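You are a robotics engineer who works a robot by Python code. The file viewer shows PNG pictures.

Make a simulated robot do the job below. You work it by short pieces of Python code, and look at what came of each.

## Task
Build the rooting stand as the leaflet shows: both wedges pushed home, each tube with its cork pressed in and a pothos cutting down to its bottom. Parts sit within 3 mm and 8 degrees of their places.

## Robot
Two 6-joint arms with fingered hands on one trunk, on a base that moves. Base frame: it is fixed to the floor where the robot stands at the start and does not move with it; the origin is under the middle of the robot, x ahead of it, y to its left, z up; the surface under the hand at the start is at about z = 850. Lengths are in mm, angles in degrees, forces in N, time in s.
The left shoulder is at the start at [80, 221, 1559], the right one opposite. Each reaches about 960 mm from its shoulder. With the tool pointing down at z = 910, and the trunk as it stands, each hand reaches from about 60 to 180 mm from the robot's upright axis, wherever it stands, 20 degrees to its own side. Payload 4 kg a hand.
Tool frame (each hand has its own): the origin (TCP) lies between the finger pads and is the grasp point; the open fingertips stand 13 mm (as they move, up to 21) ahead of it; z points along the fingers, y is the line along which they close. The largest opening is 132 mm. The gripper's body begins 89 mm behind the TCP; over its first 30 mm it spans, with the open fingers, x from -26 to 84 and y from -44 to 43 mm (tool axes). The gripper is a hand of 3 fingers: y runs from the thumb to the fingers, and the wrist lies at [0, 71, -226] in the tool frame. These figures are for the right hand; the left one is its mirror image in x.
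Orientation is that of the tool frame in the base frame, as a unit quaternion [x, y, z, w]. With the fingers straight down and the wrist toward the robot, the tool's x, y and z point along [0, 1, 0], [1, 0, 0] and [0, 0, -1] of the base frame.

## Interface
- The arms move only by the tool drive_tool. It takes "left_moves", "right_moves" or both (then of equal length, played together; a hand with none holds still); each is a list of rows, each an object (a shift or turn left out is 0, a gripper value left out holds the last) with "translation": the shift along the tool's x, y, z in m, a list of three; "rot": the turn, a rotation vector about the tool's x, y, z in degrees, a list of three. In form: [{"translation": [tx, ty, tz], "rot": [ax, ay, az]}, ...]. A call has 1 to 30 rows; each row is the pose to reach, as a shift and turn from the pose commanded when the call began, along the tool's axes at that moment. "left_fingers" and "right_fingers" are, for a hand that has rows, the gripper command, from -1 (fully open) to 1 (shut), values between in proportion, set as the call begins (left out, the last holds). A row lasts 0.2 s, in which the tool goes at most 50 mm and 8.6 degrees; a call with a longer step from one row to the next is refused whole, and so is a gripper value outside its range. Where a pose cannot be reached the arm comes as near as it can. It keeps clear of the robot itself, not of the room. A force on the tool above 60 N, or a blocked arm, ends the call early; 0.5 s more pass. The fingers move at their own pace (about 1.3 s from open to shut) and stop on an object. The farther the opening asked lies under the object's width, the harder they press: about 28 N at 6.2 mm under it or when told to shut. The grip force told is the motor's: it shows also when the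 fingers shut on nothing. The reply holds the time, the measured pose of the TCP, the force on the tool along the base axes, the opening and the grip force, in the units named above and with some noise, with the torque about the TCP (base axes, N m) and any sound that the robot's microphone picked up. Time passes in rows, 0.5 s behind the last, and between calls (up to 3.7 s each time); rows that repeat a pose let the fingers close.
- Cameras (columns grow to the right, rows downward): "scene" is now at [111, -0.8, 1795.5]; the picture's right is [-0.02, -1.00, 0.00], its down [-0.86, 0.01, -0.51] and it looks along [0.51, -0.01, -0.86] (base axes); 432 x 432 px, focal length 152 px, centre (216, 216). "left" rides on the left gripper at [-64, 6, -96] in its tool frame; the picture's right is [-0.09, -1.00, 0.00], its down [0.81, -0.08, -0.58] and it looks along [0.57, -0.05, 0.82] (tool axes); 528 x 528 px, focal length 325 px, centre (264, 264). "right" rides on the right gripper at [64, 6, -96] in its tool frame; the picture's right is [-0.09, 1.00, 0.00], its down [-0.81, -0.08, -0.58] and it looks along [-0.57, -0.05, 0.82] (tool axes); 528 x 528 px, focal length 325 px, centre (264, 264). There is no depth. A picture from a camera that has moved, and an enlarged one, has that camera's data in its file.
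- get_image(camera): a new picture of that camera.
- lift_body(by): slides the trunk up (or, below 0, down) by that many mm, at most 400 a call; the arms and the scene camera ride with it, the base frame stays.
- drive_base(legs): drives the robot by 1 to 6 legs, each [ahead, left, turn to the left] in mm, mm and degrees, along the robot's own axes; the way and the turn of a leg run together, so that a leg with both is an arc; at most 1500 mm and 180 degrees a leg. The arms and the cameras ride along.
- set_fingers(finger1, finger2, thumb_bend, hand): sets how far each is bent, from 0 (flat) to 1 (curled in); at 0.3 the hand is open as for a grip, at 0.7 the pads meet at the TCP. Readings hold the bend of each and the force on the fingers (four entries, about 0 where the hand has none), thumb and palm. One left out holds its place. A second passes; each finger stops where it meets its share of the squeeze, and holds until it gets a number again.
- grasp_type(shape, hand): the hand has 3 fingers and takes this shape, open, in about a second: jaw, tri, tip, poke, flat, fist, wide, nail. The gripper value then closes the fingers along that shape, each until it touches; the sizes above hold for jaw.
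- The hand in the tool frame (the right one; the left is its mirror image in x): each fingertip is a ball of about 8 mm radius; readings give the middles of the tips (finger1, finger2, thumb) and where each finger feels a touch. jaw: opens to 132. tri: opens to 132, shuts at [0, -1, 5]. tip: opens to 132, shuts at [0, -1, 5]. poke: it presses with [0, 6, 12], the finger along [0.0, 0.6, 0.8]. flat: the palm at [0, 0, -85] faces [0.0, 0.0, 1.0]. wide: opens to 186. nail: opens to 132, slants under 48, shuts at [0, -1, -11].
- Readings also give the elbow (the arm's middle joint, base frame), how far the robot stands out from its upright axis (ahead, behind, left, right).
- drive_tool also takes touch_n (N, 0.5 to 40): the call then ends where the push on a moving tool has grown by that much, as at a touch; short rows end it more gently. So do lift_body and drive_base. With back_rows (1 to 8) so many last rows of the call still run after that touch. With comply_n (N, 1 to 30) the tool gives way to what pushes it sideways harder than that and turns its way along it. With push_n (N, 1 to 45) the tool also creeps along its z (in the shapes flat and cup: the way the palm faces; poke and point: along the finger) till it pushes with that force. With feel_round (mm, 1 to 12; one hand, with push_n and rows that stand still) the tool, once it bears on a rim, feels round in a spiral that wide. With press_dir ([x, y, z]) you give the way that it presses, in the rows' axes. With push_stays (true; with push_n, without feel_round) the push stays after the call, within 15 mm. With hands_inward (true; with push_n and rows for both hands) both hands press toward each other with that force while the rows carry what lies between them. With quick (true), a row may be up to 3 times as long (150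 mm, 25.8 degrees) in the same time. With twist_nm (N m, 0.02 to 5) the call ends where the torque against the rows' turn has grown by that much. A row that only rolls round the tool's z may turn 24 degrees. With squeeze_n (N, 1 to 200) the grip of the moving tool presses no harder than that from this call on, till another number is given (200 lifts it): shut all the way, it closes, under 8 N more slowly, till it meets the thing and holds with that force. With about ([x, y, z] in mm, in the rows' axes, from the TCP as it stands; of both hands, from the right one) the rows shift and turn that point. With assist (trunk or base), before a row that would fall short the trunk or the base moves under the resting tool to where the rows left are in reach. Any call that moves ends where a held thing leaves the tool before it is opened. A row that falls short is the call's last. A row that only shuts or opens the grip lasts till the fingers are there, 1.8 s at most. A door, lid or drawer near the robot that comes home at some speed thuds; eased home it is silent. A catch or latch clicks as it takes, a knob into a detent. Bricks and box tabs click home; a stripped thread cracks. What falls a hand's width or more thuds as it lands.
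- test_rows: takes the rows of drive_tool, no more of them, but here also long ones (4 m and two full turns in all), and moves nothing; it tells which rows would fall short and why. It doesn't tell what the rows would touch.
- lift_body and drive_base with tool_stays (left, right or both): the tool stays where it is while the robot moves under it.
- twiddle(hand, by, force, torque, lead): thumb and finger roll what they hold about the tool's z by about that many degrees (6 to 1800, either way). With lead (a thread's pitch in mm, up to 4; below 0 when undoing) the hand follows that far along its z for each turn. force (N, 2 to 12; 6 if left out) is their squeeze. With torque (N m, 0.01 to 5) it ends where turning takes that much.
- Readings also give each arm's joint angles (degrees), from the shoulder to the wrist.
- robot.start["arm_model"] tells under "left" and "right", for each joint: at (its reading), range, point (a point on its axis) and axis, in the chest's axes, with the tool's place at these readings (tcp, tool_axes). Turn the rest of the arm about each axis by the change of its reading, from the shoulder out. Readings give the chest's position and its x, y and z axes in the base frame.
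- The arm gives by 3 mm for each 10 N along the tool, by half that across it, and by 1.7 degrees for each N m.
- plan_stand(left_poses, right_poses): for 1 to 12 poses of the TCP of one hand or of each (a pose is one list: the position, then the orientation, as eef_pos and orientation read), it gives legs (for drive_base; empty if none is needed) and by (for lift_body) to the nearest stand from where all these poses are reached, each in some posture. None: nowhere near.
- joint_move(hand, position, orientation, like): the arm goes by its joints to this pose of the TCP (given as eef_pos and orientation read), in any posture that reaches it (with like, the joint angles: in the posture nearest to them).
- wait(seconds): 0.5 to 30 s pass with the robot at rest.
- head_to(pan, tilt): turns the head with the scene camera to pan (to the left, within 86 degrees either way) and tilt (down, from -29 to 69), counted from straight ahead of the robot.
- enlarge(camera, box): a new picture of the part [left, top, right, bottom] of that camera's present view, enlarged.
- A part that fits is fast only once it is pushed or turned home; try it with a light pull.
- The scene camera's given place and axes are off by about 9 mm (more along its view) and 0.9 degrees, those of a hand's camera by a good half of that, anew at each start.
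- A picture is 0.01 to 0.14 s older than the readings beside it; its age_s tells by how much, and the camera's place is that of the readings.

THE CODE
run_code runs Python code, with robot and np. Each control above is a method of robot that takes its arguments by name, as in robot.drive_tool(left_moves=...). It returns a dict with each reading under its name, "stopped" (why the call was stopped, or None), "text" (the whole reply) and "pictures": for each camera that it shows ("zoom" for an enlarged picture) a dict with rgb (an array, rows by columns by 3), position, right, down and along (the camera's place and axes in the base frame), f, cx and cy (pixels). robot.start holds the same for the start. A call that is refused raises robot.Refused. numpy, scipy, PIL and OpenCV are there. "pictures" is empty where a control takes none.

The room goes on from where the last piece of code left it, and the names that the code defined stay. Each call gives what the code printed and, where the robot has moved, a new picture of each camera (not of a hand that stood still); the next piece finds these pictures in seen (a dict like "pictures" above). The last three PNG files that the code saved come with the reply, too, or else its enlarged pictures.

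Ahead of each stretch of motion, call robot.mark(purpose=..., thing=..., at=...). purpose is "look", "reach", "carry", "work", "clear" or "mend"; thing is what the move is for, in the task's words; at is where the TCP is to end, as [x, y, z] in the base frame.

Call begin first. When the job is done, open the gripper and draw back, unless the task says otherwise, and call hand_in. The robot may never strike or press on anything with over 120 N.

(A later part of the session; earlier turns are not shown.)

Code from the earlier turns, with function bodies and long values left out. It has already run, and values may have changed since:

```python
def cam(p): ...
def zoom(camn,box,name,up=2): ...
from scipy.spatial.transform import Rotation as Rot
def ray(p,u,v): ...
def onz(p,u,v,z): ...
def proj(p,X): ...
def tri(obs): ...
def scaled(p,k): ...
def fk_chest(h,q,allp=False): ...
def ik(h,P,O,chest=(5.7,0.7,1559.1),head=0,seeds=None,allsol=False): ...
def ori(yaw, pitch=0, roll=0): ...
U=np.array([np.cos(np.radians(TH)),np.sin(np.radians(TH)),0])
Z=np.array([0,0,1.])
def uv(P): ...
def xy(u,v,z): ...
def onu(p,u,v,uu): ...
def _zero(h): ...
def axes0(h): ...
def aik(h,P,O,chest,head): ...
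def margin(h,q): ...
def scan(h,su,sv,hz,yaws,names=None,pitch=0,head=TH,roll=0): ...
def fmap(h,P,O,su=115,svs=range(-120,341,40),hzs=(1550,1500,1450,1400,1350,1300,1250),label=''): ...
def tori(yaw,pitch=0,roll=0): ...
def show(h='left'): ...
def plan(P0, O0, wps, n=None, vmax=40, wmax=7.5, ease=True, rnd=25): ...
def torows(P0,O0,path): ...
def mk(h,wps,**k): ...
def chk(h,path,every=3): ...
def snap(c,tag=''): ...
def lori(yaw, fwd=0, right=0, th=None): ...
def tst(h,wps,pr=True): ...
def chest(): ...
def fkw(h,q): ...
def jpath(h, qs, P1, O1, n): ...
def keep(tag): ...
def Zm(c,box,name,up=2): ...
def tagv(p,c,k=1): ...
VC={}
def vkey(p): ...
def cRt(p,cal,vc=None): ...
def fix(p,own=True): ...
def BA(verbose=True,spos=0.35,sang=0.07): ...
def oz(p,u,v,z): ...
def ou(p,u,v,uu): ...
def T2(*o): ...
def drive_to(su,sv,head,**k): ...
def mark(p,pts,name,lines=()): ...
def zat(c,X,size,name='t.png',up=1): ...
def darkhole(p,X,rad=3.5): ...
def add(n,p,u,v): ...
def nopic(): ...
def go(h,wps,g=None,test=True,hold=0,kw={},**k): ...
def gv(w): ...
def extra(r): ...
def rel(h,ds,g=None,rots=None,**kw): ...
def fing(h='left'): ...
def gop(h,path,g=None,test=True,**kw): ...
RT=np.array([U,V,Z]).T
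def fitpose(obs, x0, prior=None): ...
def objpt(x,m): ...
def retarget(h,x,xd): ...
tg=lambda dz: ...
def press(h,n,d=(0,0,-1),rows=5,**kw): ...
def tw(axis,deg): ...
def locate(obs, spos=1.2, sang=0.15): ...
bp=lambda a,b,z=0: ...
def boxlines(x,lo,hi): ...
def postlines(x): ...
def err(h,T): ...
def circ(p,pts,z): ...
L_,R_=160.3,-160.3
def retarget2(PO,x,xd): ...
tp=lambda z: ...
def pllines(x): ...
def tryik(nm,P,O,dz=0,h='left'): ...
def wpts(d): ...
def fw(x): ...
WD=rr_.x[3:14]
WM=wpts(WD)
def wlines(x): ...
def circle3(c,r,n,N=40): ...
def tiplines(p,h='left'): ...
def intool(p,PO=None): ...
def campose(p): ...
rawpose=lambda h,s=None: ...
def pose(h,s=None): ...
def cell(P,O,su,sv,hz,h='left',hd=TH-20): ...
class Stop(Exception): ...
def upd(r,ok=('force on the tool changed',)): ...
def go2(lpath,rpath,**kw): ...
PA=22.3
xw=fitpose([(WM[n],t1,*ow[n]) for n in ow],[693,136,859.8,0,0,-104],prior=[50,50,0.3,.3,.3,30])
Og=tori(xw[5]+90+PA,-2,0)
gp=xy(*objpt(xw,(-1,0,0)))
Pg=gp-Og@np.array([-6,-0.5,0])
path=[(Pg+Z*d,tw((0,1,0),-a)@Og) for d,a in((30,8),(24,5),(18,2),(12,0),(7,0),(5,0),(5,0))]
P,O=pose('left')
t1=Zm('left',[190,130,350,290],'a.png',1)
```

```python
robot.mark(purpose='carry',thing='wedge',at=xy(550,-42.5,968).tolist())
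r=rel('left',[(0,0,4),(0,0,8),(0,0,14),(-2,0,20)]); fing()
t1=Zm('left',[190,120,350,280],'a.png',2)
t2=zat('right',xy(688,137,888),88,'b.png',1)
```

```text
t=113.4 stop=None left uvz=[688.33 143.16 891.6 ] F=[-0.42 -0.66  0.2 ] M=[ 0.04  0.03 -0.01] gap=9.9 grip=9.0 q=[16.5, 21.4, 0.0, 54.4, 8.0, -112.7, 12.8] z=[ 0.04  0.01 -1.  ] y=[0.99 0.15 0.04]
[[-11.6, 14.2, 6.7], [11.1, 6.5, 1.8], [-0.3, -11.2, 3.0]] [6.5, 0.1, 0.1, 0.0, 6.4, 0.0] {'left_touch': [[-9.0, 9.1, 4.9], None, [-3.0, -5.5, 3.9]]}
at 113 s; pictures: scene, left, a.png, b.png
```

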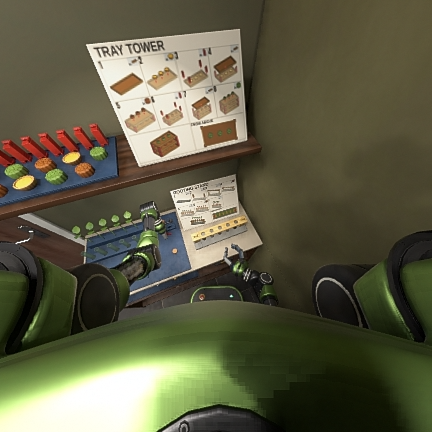

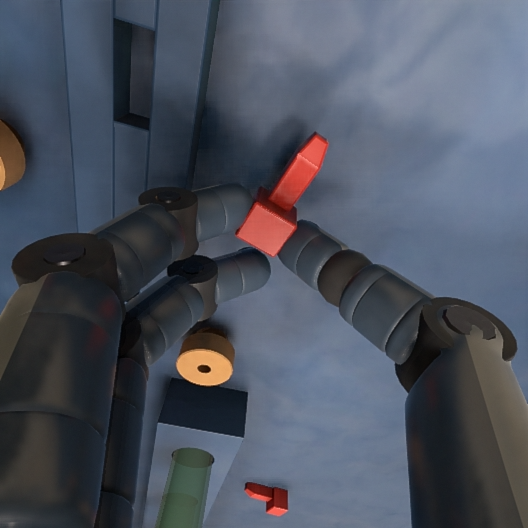

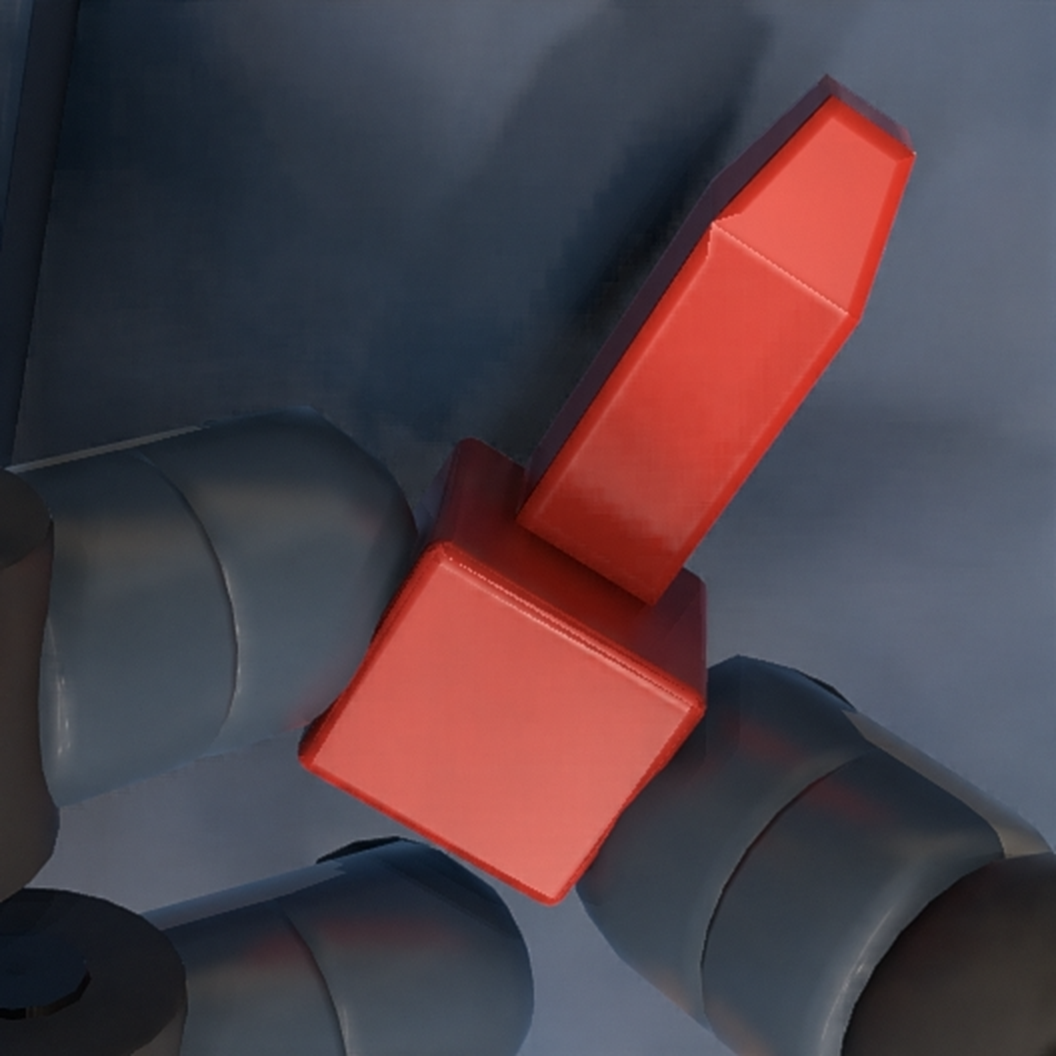

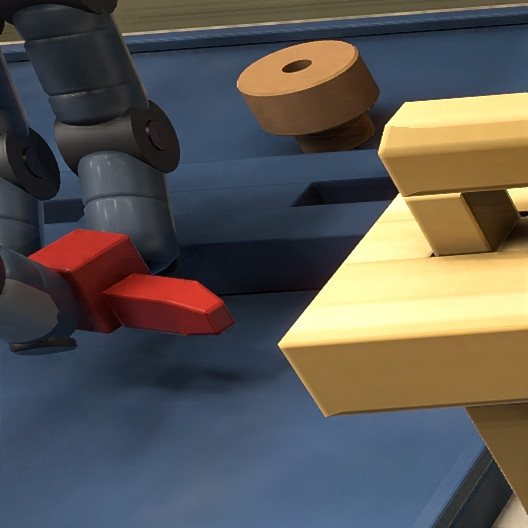

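```python
ow=dict(ftf=(441,543),ftn=(705,705),rtf=(298,761),rtn=(556,909),fbf=(465,434),fbn=(703,577),ttf=(713,222),ttn=(858,321),etf=(833,95),etn=(916,153),ebf=(828,74))
PO=pose('left')
xw=fitpose([(WM[n],t1,*ow[n]) for n in ow],[690,137,uv(PO[0])[2]-14.6,0,0,-107],prior=[50,50,0.6,1.5,1.5,30])
def inhand(PO,x):
    P,O=PO; Rx=RT@Rot.from_rotvec(np.radians(x[3:])).as_matrix(); return O.T@(RT@x[:3]-P),O.T@Rx
def handfor(G,x):
    Rx=RT@Rot.from_rotvec(np.radians(x[3:])).as_matrix(); O=Rx@G[1].T; return RT@np.array(x[:3],float)-O@G[0],O
def objfrom(PO,G):
    P,O=PO; return np.r_[uv(P+O@G[0]),np.degrees(Rot.from_matrix(RT.T@O@G[1]).as_rotvec())]
GW=inhand(PO,xw); print(GW[0])
ZP=953.45
def wat(side,gap,dz): return np.r_[bp(-5-WD[0]-gap,side,ZP-872.45+dz),0,0,0.3]   # gap: head front to tenon face
Hv=handfor(GW,wat(L_,24.6+5,4)); print(uv(Hv[0]),uv(Hv[1][:,2]))
path=plan(*PO,[(xy(672,135,912),lori(25,16)),(xy(590,80,975),lori(70,14)),(Hv[0]+xy(-4,35,12),Hv[1]),Hv],vmax=30,wmax=7,rnd=15)
chk('left',path,4)
r=gop('left',path); fing()
t1=Zm('left',[170,50,390,270],'a.png',2); xn=objfrom(pose('left'),GW); print(xn)
def holelines(side): 
    x=np.r_[bp(0,side),0,0,.3]; return boxlines(x,(-5,-13,81),(5,13,100))+boxlines(x,(-5,-4.65,81),(5,4.65,90.5))
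mark(t1,[],'a.png',wlines(xn)+holelines(L_))
t2=zat('right',xy(550,-42,962),120,'b.png',2); mark(t2,[],'b.png',wlines(xn)+holelines(L_))
```

```text
fit [ 691.23  137.18  876.99   -1.07    1.39 -107.21] res [-1. -2.  8. -1. -2.  2. -0. -2. -2. -5.  4.  2. -0.  0.  4.  0. -1.  2.  0.  3. -3. -1.]
[-6.34  1.42 14.68]
[523.3  -47.58 971.94] [-0.02  0.06 -1.  ]
0 [687. 142. 894.] wrist [ 741.  155. 1123.] D668 [  17.   20.   56.    9. -112.   14.]
4 [660. 127. 921.] wrist [ 657.  164. 1155.] D585 [  18.    4.   84.   21. -106.   34.]
8 [611.  94. 959.] wrist [ 591.  154. 1187.] D518 [ 15.  -6. 100.  34. -99.  63.]
12 [568.  51. 978.] wrist [ 536.  112. 1204.] D474 [  6. -13. 110.  35. -83.  95.]
16 [528.  -1. 983.] wrist [ 500.   50. 1212.] D461 [ -8. -15. 113.  24. -69. 134.]
19 [523. -48. 972.] wrist [ 496.    2. 1202.] D483 [-16. -12. 108.  17. -64. 149.]
t=118.0 stop=None left uvz=[523.24 -49.63 971.67] F=[-0.28 -0.14 -0.4 ] M=[-0.04 -0.02 -0.01] gap=9.4 grip=6.3 q=[-17.2, -12.2, 0.0, 108.5, 16.6, -63.7, 149.8] z=[-0.01  0.06 -1.  ] y=[-0.44  0.9   0.06]
[[-11.3, 13.5, 5.1], [11.8, 8.0, 2.6], [-0.1, -12.0, 2.4]] [5.2, 0.0, 0.0, 0.1, 5.1, 0.0] {'left_touch': [[-8.7, 8.0, 5.1], None, [-3.3, -6.0, 4.1]]}
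[528.12 -44.67 957.2    0.09  -0.17   0.11]
at 118 s; pictures: scene, left, a.png, b.png
```

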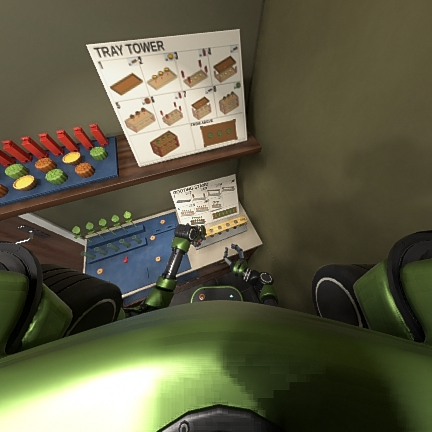

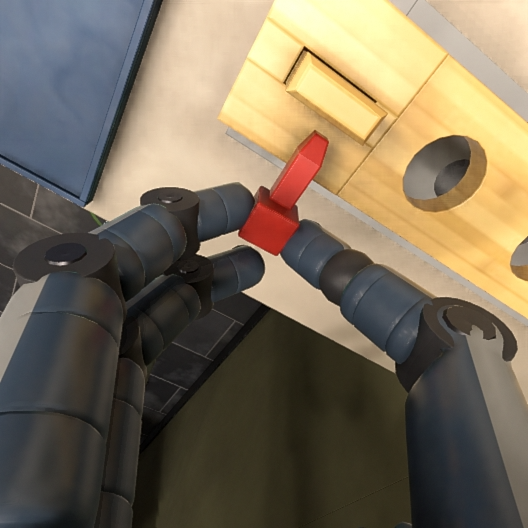

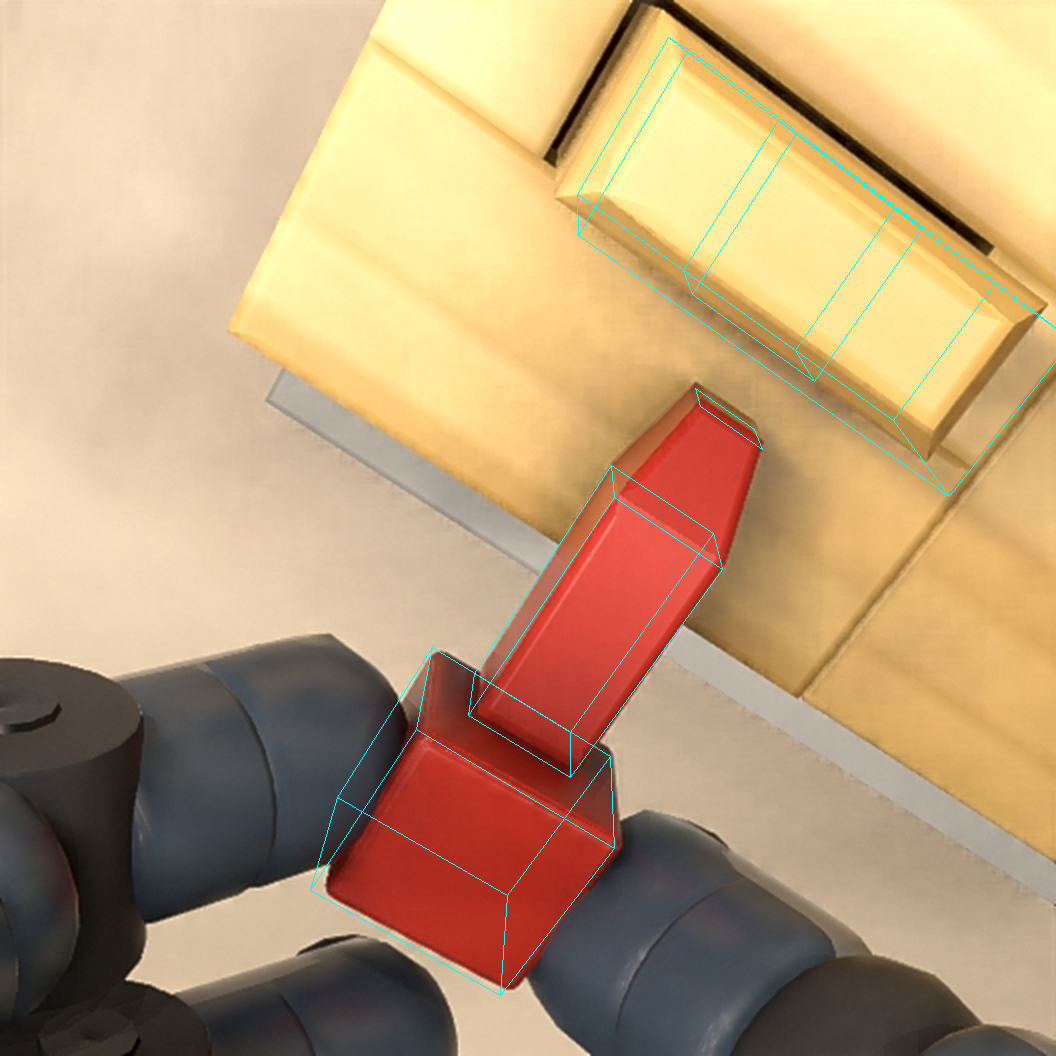

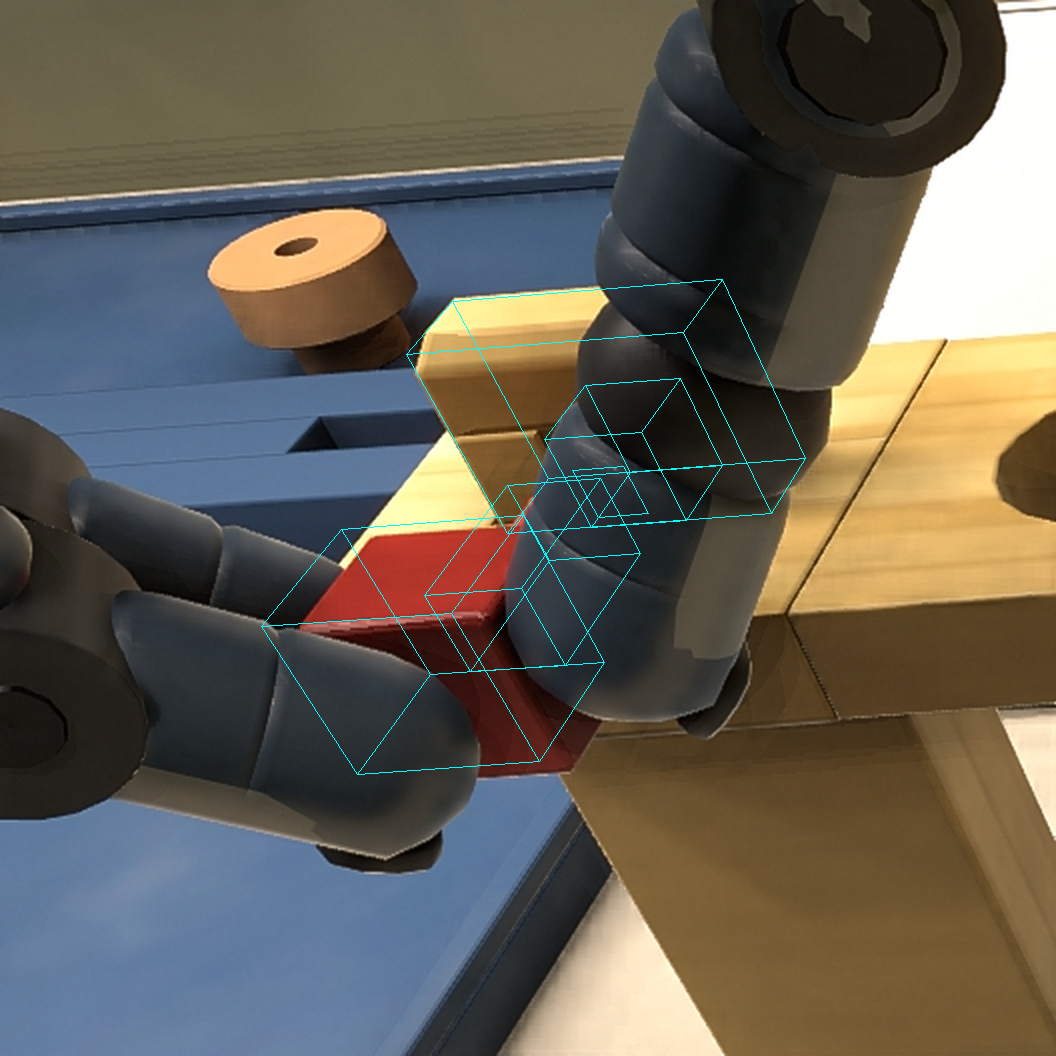

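```python
locate([(bp(-25,186.1,81),t1,227,331),(bp(-25,138.3,81),t1,802,697),(bp(-5,L_+13,98),t1,556,200),(bp(-5,L_-13,98),t1,929,458),(bp(5,L_-13,98),t1,1047,306),(bp(-49.9,186.1,0),t1,266,402),(bp(-5.4,173.7,81),t1,544,160)],spos=2,sang=0.2)
ow=dict(ftf=(421,735),ftn=(620,850),rtf=(325,888),rtn=(513,993),fbf=(437,650),fbn=(612,747),ttf=(617,497),ttn=(722,567),etf=(703,400),etn=(763,443),ebf=(695,381))
xw=fitpose([(WM[n],t1,*ow[n]) for n in ow],[530,-43,957,0,0,0],prior=[50,50,1,2,2,30])
print('tip',objpt(xw,(WD[7],0,0)),'tenon face',bp(-5,L_,81)); nopic()
```

```text
view [ 1.7   1.01  1.75 -0.01 -0.14  0.01] res [ 8.  6. -3.  2. -3. -6. -2.  1.  2. -6. -2. -4.  4.  6.]
fit [527.72 -47.02 955.82   1.69  -1.64   1.17] res [ 1. -1.  2. -4. -4.  6. -2. -1. -1. -5.  4.  2. -1. -0.  4. -1. -2.  2.  0.  0.  0.  1.]
tip [559.5  -46.38 956.73] tenon face [564.91 -42.43 953.45]
at 118 s; pictures: n.png
```

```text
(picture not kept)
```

```python
GW=inhand(pose('left'),xw)
def wtar(side,gap,dz,pitch=0.3): 
    x=wat(side,gap,dz); x[4]=pitch; return handfor(GW,x)
r=gop('left',[wtar(L_,28.5,1.6),wtar(L_,26.5,0.9)]); fing()
t1=Zm('left',[190,70,390,270],'a.png',2); VC[vkey(t1)]=np.array([1.7,1.01,1.75,-0.01,-0.14,0.01]); xn=objfrom(pose('left'),GW); print(xn)
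mark(t1,[],'a.png',wlines(xn)+holelines(L_))
```

```text
t=118.9 stop=None left uvz=[525.7  -43.78 970.57] F=[-0.79 -0.1   0.2 ] M=[-0.01  0.01 -0.03] gap=9.3 grip=6.4 q=[-14.0, -11.9, 0.0, 108.0, 21.0, -65.1, 146.3] z=[-0.04  0.03 -1.  ] y=[-0.42  0.9   0.05]
[[-11.3, 13.5, 5.1], [11.8, 8.0, 2.6], [-0.2, -13.0, 4.2]] [5.3, 0.1, 0.0, 0.0, 5.3, 0.1] {'left_touch': [[-9.1, 8.6, 5.2], None, [-2.2, -5.9, 4.3]]}
[529.71 -41.66 954.52   0.07   0.14   0.6 ]
at 119 s; pictures: scene, left, a.png
```

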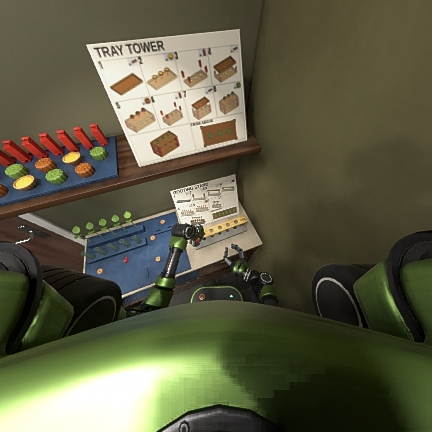

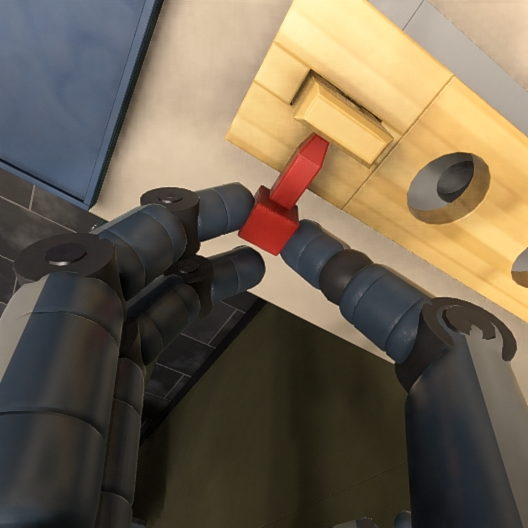

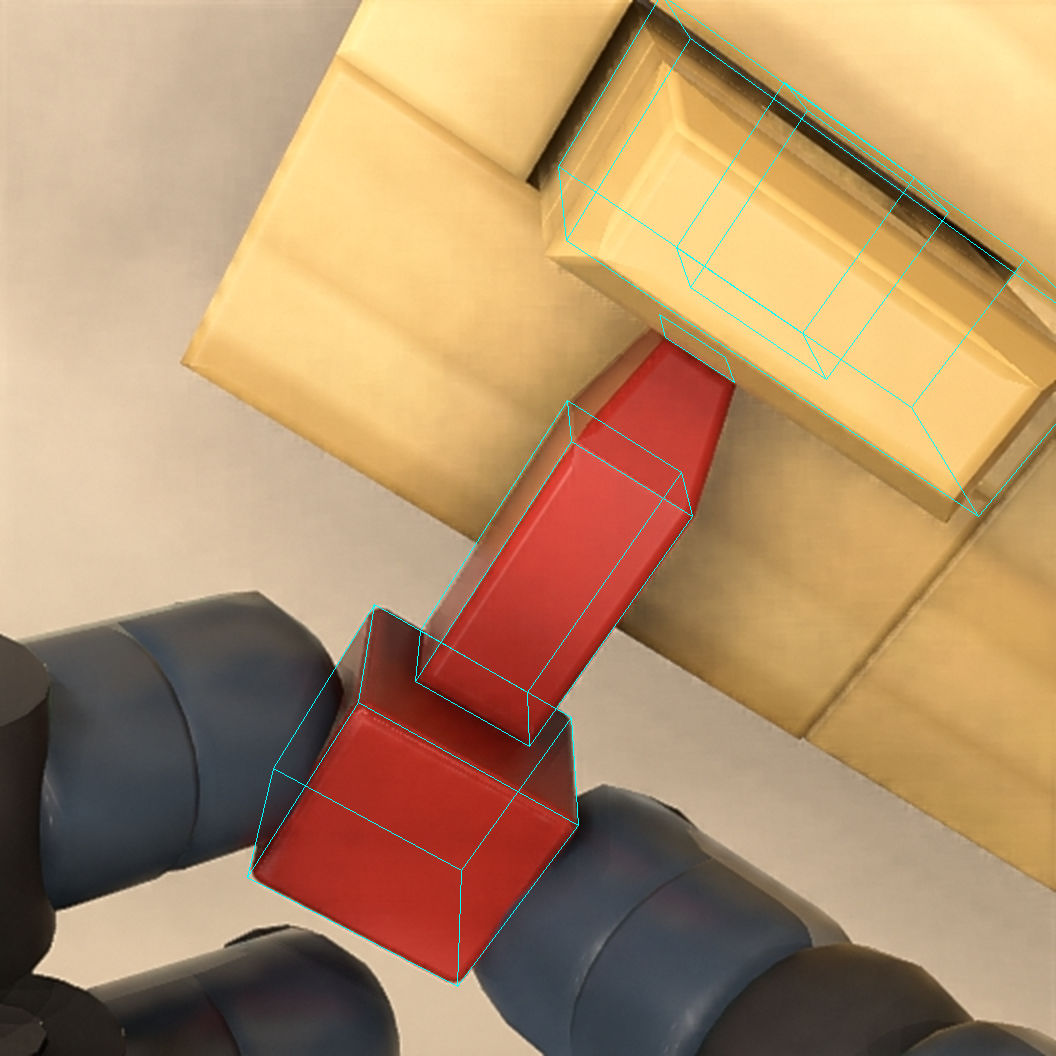

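```python
old=fix(t1)
locate([(bp(-25,186.1,81),t1,181,363),(bp(-25,138.3,81),t1,805,739),(bp(-5,L_+13,98),t1,547,256),(bp(-5,L_-13,98),t1,947,521),(bp(-5.4,173.7,81),t1,526,181)],spos=2,sang=0.15)
sh=uv(fix(t1)['position']-old['position']); xn2=xn.copy(); xn2[:3]+=sh; print(sh,xn2,'tip',objpt(xn2,(WD[7],0,0)))
dv=-42.43-objpt(xn2,(WD[7],0,0))[1]; print(dv); nopic()
```

```text
view [ 2.51 -0.47  1.8  -0.34  0.08  0.02] res [ 2.  3. -5.  1. -4. -7.  2. -0.  2.  1.]
[ 1.39 -0.07 -0.96] [531.1  -41.73 953.56   0.07   0.14   0.6 ] tip [562.89 -41.4  953.48]
-1.0314420304768248
at 119 s; pictures: n.png
```

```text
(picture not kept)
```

```python
robot.mark(purpose='work',thing='wedge',at=(pose('left')[0]+26*U).tolist())
ds=[(0.8,-0.8,0.3),(2.5,-0.9,0.3),(5,-0.9,0.3),(8,-0.9,0.3),(11,-0.9,0.3),(14,-0.8,0.3),(17,-0.8,0.3),(20,-0.8,0.3),(22.5,-0.8,0.3),(25,-0.8,0.3)]
r=rel('left',ds,touch_n=3); fing()
t1=Zm('left',[170,100,370,300],'a.png',1)
t2=zat('right',xy(560,-42,962),120,'b.png',1)
```

```text
t=121.0 stop=stopped in row 8 (left hand): the force on the tool changed by as much as was asked; the commanded pose now lies on the row's line, as far along as the tool got left uvz=[540.96 -45.32 969.63] F=[-0.61  0.02  1.1 ] M=[ 0.02 -0.05 -0.01] gap=9.4 grip=7.8 q=[-12.7, -10.1, 0.0, 106.3, 21.6, -65.6, 145.1] z=[-0.04  0.04 -1.  ] y=[-0.43  0.9   0.05]
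  > stopped in row 8 (left hand): the force on the tool changed by as much as was asked; the commanded pose now lies on the row's line, as far along as the tool got
[[-12.3, 12.1, 6.1], [11.4, 7.4, 2.9], [-0.2, -11.3, 3.1]] [6.1, 0.1, 0.0, 0.0, 6.2, 0.1] {'left_touch': [[-8.7, 7.4, 5.0], None, [-2.9, -5.8, 3.9]]}
at 121 s; pictures: scene, left, a.png, b.png
```

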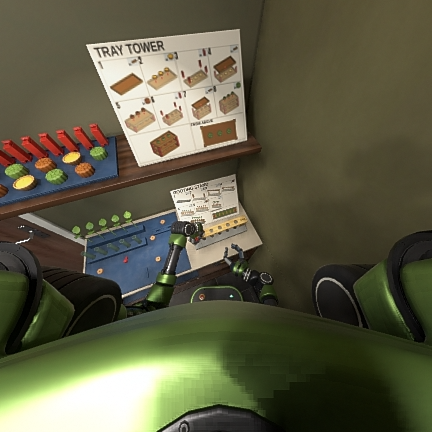

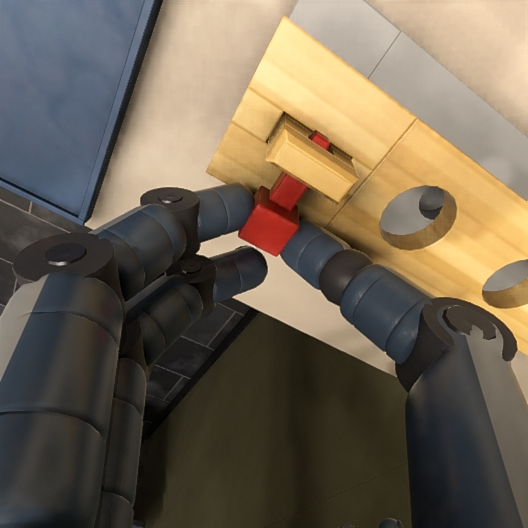

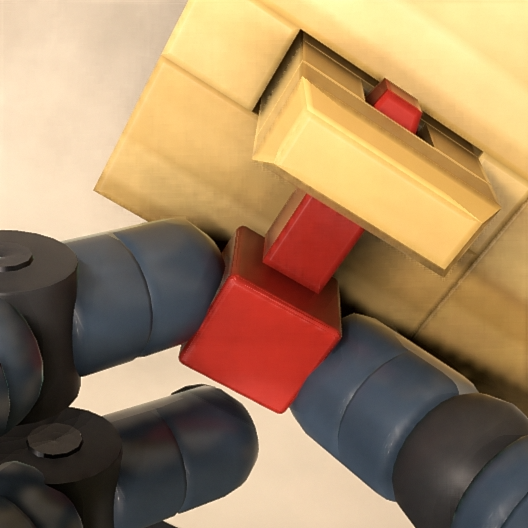

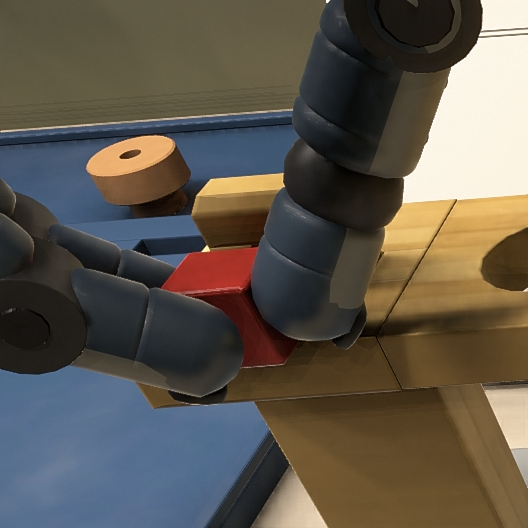

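```python
r=rel('left',[(0,0,0.8)]*2+[(d,0,0.8) for d in(1.5,3,4.5,6,7.5,9,10.5,12,13.5)],g=gv(3),squeeze_n=20,touch_n=8); fing()
t1=Zm('left',[170,100,370,300],'a.png',1)
t2=zat('right',xy(560,-42,930),200,'b.png',1); mark(t2,[xy(*bp(-49.9,186.1)),xy(*bp(-25,186.1,81)),xy(*bp(0,112.1)),xy(*bp(49.9,138.3))],'b.png')
```

```text
t=123.5 stop=None left uvz=[551.32 -44.55 971.58] F=[-1.92 -0.76  4.3 ] M=[0.08 0.01 0.03] gap=7.6 grip=20.4 q=[-11.6, -8.4, 0.0, 105.0, 22.1, -66.5, 144.1] z=[-0.05  0.04 -1.  ] y=[-0.42  0.9   0.05]
[[-11.6, 14.3, 6.7], [11.9, 0.2, -0.1], [0.7, -9.4, 3.1]] [15.5, 0.0, 0.1, 0.1, 17.8, 0.0] {'left_touch': [[-9.0, 9.9, 4.7], None, [-1.8, -4.4, 3.0]]}
at 124 s; pictures: scene, left, a.png, b.png
```

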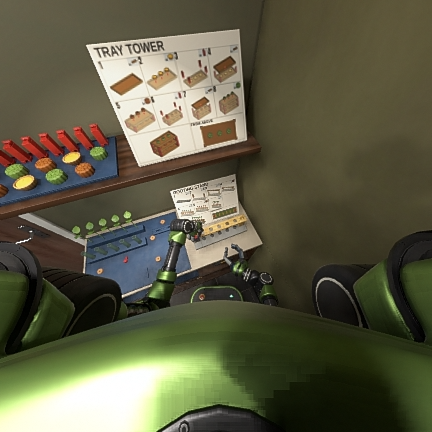

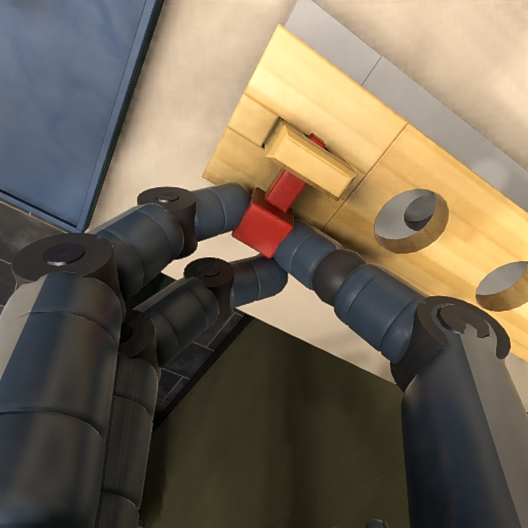

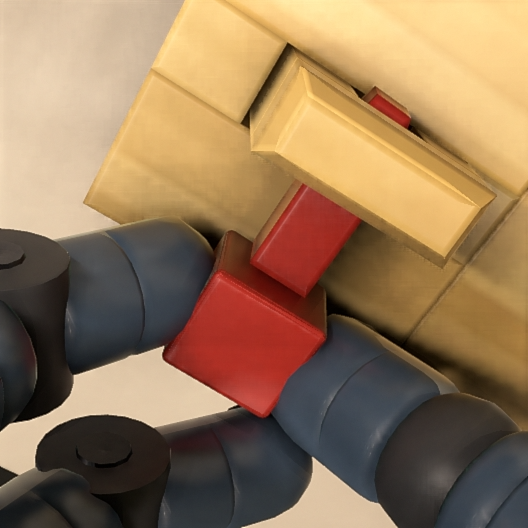

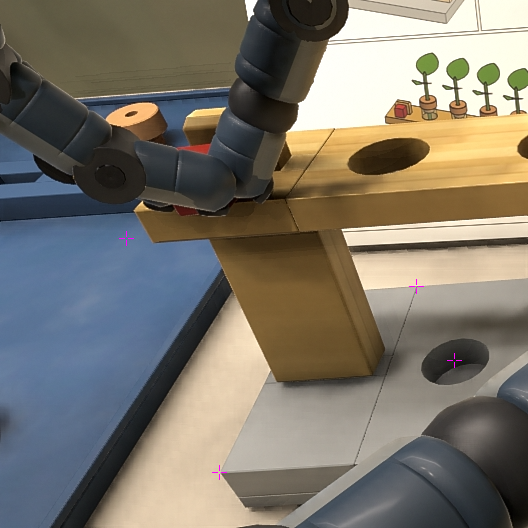

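```python
robot.mark(purpose='mend',thing='wedge',at=(pose('left')[0]-12*U).tolist())
r=rel('left',[(-d,0,0) for d in(2,4.5,7,9.5,11.5,12.5,12.5)],squeeze_n=8); fing()
t1=Zm('left',[170,100,370,300],'a.png',1)
t2=zat('right',xy(560,-42,930),200,'b.png',2); mark(t2,[],'b.png',postlines(np.r_[bp(0,L_),0,0,.3])+pllines(np.r_[bp(0,0,81),0,0,.3]))
```

```text
t=125.0 stop=None left uvz=[540.13 -46.35 972.21] F=[ 0.13 -0.99 -0.7 ] M=[ 0.01 -0.02 -0.01] gap=7.2 grip=7.8 q=[-12.8, -9.9, 0.0, 106.3, 21.5, -65.9, 145.2] z=[-0.05  0.04 -1.  ] y=[-0.42  0.9   0.05]
[[-11.9, 12.9, 4.8], [12.5, 4.7, 2.2], [0.0, -11.2, 4.3]] [6.9, 0.0, 0.0, 0.0, 6.9, 0.1] {'left_touch': [[-9.4, 8.6, 4.8], None, [-3.3, -5.9, 3.4]]}
at 125 s; pictures: scene, left, a.png, b.png
```

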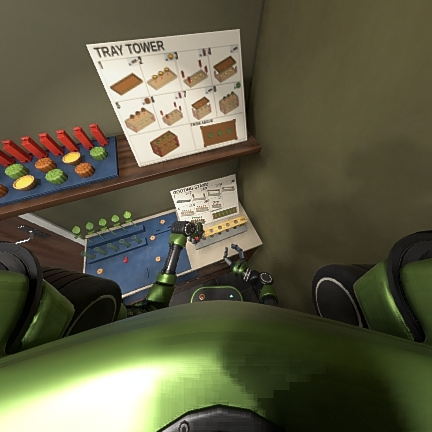

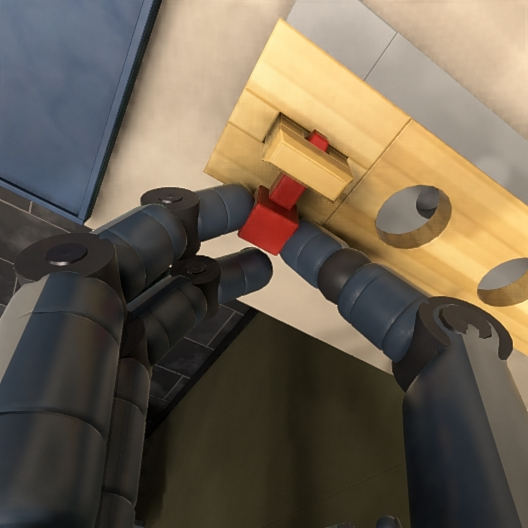

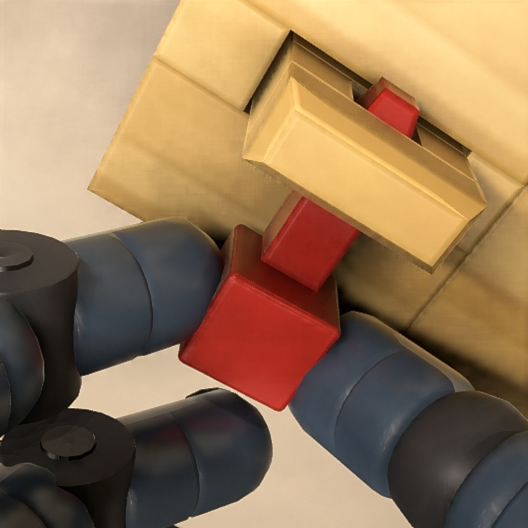

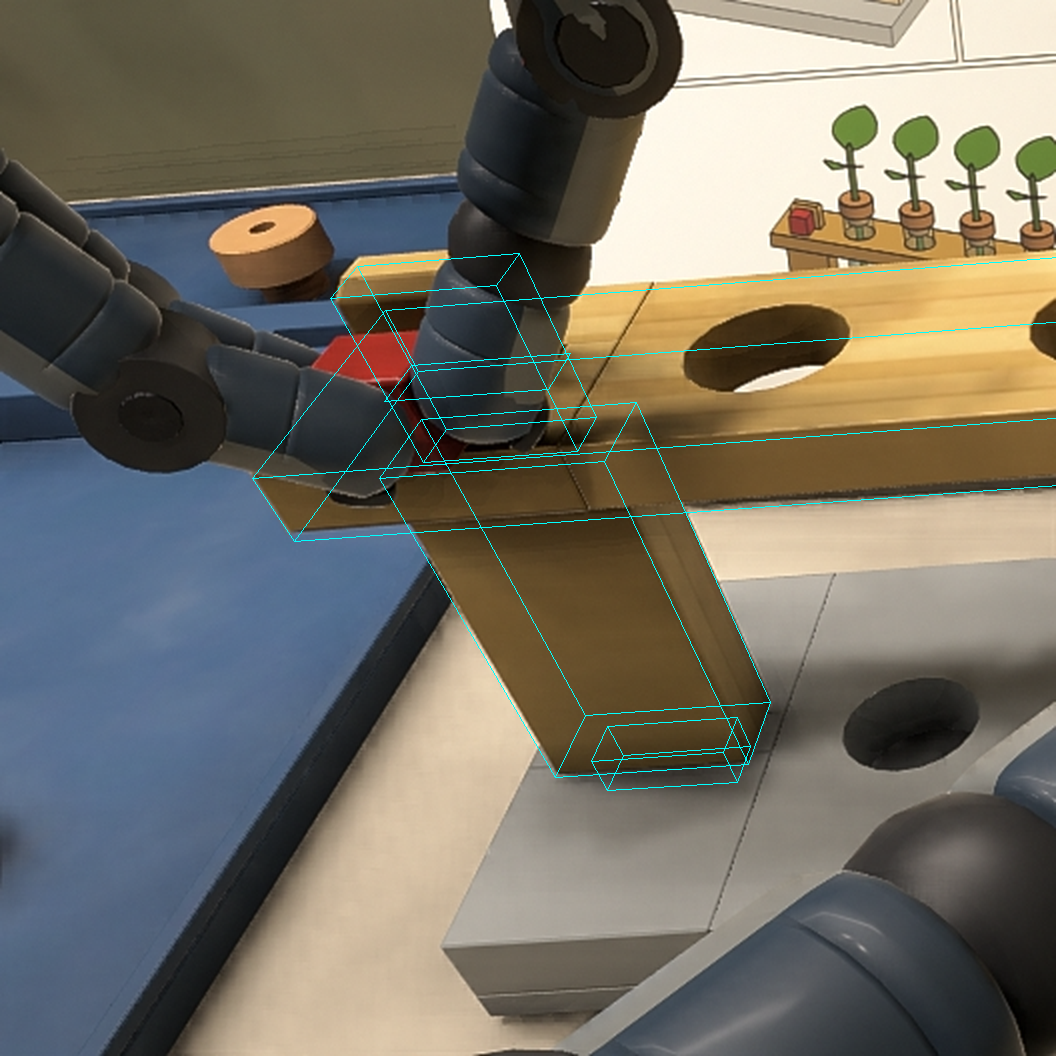

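```python
P0,O0=pose('left')
robot.mark(purpose='clear',thing='wedge',at=(P0+Z*35).tolist())
r=rel('left',[(0,0,0),(0,0,0.5),(-1,0,6),(-3,0,20),(-4,6,34)],g=gv(24))
xw2=np.array([608,413.2,859.9,0,0,-13.3]); PA=25
def wgrip(xw,lean=4,z=875.7):
    b=Rot.from_euler('z',xw[5],degrees=True).apply([0,1,0])
    Og=tw(b,-lean)@tori(xw[5]+90+PA,-2,0)
    gp=xy(*objpt(xw,(-1,0,0))); gp[2]=z-4.3
    return gp-Og@np.array([-6,-0.5,4.3]),Og
Pg,Og=wgrip(xw2); print(uv(Pg),uv(Og[:,2]))
robot.mark(purpose='reach',thing='wedge',at=Pg.tolist())
r=go('left',[(xy(540,150,995),tori(108,-2,-6)),(Pg+xy(-12,-25,60),Og),(Pg+Z*32,Og)],rnd=15)
t1=zat('left',xy(*objpt(xw2,(10,0,7))),150,'a.png',2); mark(t1,[],'a.png',wlines(xw2))
t2=zat('right',xy(560,-42,945),130,'b.png',1); mark(t2,[],'b.png',pllines(np.r_[bp(0,0,81),0,0,.3]))
```

```text
t=127.5 stop=None left uvz=[ 536.29  -38.29 1004.97] F=[-0.16  0.48 -0.1 ] M=[ 0.03 -0.02 -0.01] gap=24.0 grip=0.2 q=[-12.0, -10.7, 0.0, 112.8, 21.1, -71.3, 146.6] z=[-0.04  0.03 -1.  ] y=[-0.43  0.9   0.05]
[600.8  412.62 875.31] [ 0.06  0.02 -1.  ]
t=131.7 stop=None left uvz=[600.75 411.89 905.57] F=[-0.11 -0.72  0.3 ] M=[-0.01  0.01  0.04] gap=24.0 grip=0.1 q=[62.7, 9.7, 0.0, 73.1, 35.4, -101.1, 58.9] z=[ 0.06  0.02 -1.  ] y=[-0.2   0.98  0.01]
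at 132 s; pictures: scene, left, a.png, b.png
```

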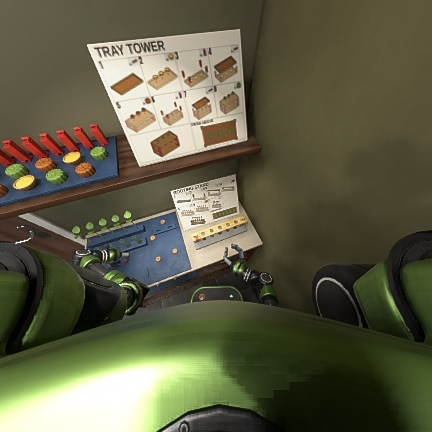

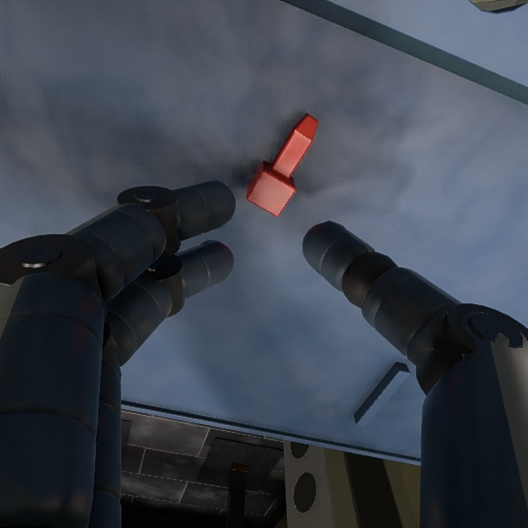

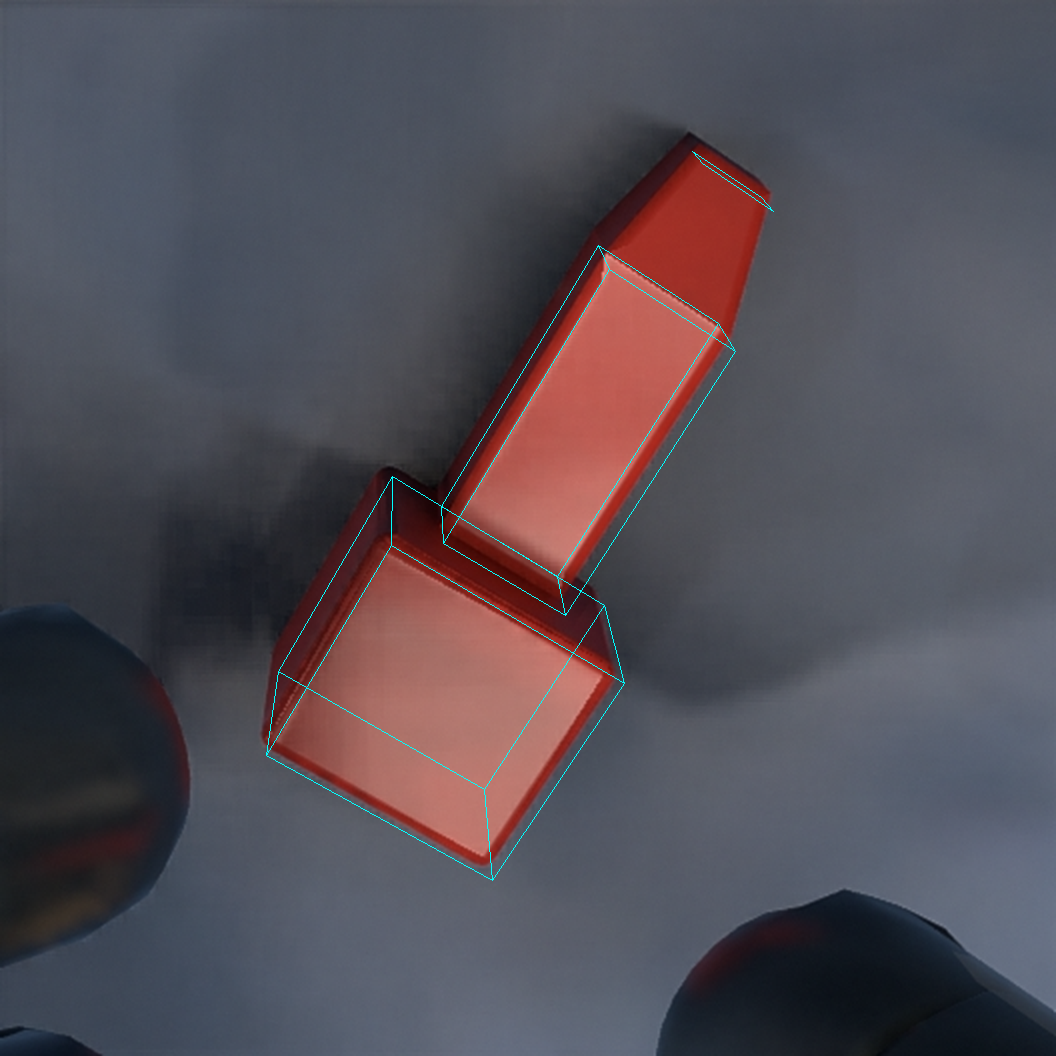

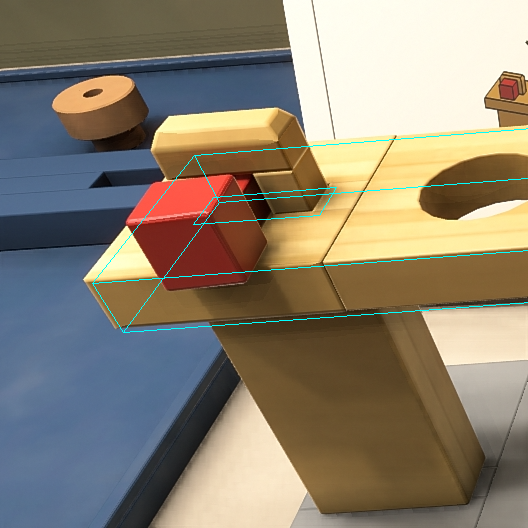

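```python
ow=dict(ftf=(383,536),ftn=(618,671),rtf=(261,741),rtn=(485,868),fbf=(386,464),ttf=(604,254),ttn=(730,335),etf=(699,144),etn=(771,196))
xw2=fitpose([(WM[n],t1,*ow[n]) for n in ow],xw2,prior=[50,50,0.3,.3,.3,30])
Pg,Og=wgrip(xw2)
r=gop('left',[(Pg+Z*d,Og) for d in(24,14,7,4)],g=gv(22))
P,O=pose('left'); e=uv(Pg-P); print(e)
r=rel('left',[(e[0]*.6,e[1]*.6,d) for d in(-1.5,-3,-4,-5,-6)],touch_n=2); fing()
r=rel('left',[(0,0,0)]*4,g=gv(8),squeeze_n=10); fing()
t1=Zm('left',[190,120,350,280],'a.png',2)
```

```text
fit [608.75 413.82 860.06  -0.04  -0.21 -13.33] res [ 1. -5.  1. -0. -1.  1.  1.  1.  0. -1. -0. -0.  1.  2. -1.  3. -1. -1.]
t=133.2 stop=None left uvz=[602.81 413.17 879.57] F=[-0.3  -0.04  0.2 ] M=[-0.    0.03  0.  ] gap=20.8 grip=0.0 q=[63.0, 10.9, 0.0, 67.1, 35.4, -96.9, 56.2] z=[ 0.06  0.01 -1.  ] y=[-0.21  0.98  0.  ]
[-1.26  0.08 -4.26]
t=135.0 stop=stopped in row 5 (left hand): the force on the tool changed by as much as was asked; the commanded pose now lies on the row's line, as far along as the tool got left uvz=[601.09 412.59 875.94] F=[0.11 0.72 0.5 ] M=[0.02 0.   0.02] gap=21.0 grip=0.2 q=[62.9, 11.0, 0.0, 66.1, 35.4, -96.2, 55.8] z=[ 0.06  0.02 -1.  ] y=[-0.21  0.98  0.  ]
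  > stopped in row 5 (left hand): the force on the tool changed by as much as was asked; the commanded pose now lies on the row's line, as far along as the tool got
[[-11.9, 18.8, 4.8], [12.2, 18.6, 5.3], [-0.3, -19.9, 4.2]] [0.1, 0.0, 0.1, 0.0, 0.0, 0.1] {'left_touch': [[-9.4, 8.6, 4.8], None, [-3.3, -5.9, 3.4]]}
t=136.8 stop=None left uvz=[601.05 412.64 876.  ] F=[-0.32  0.16  0.5 ] M=[ 0.03 -0.01  0.  ] gap=8.8 grip=4.5 q=[62.9, 11.0, 0.0, 66.1, 35.4, -96.2, 55.7] z=[ 0.06  0.02 -1.  ] y=[-0.21  0.98  0.  ]
[[-12.0, 14.5, 4.2], [11.9, 7.1, 3.1], [0.1, -11.3, 4.3]] [4.1, 0.0, 0.1, 0.1, 4.1, 0.0] {'left_touch': [[-8.9, 10.5, 4.8], None, [-3.2, -6.9, 3.9]]}
at 137 s; pictures: scene, left, a.png
```

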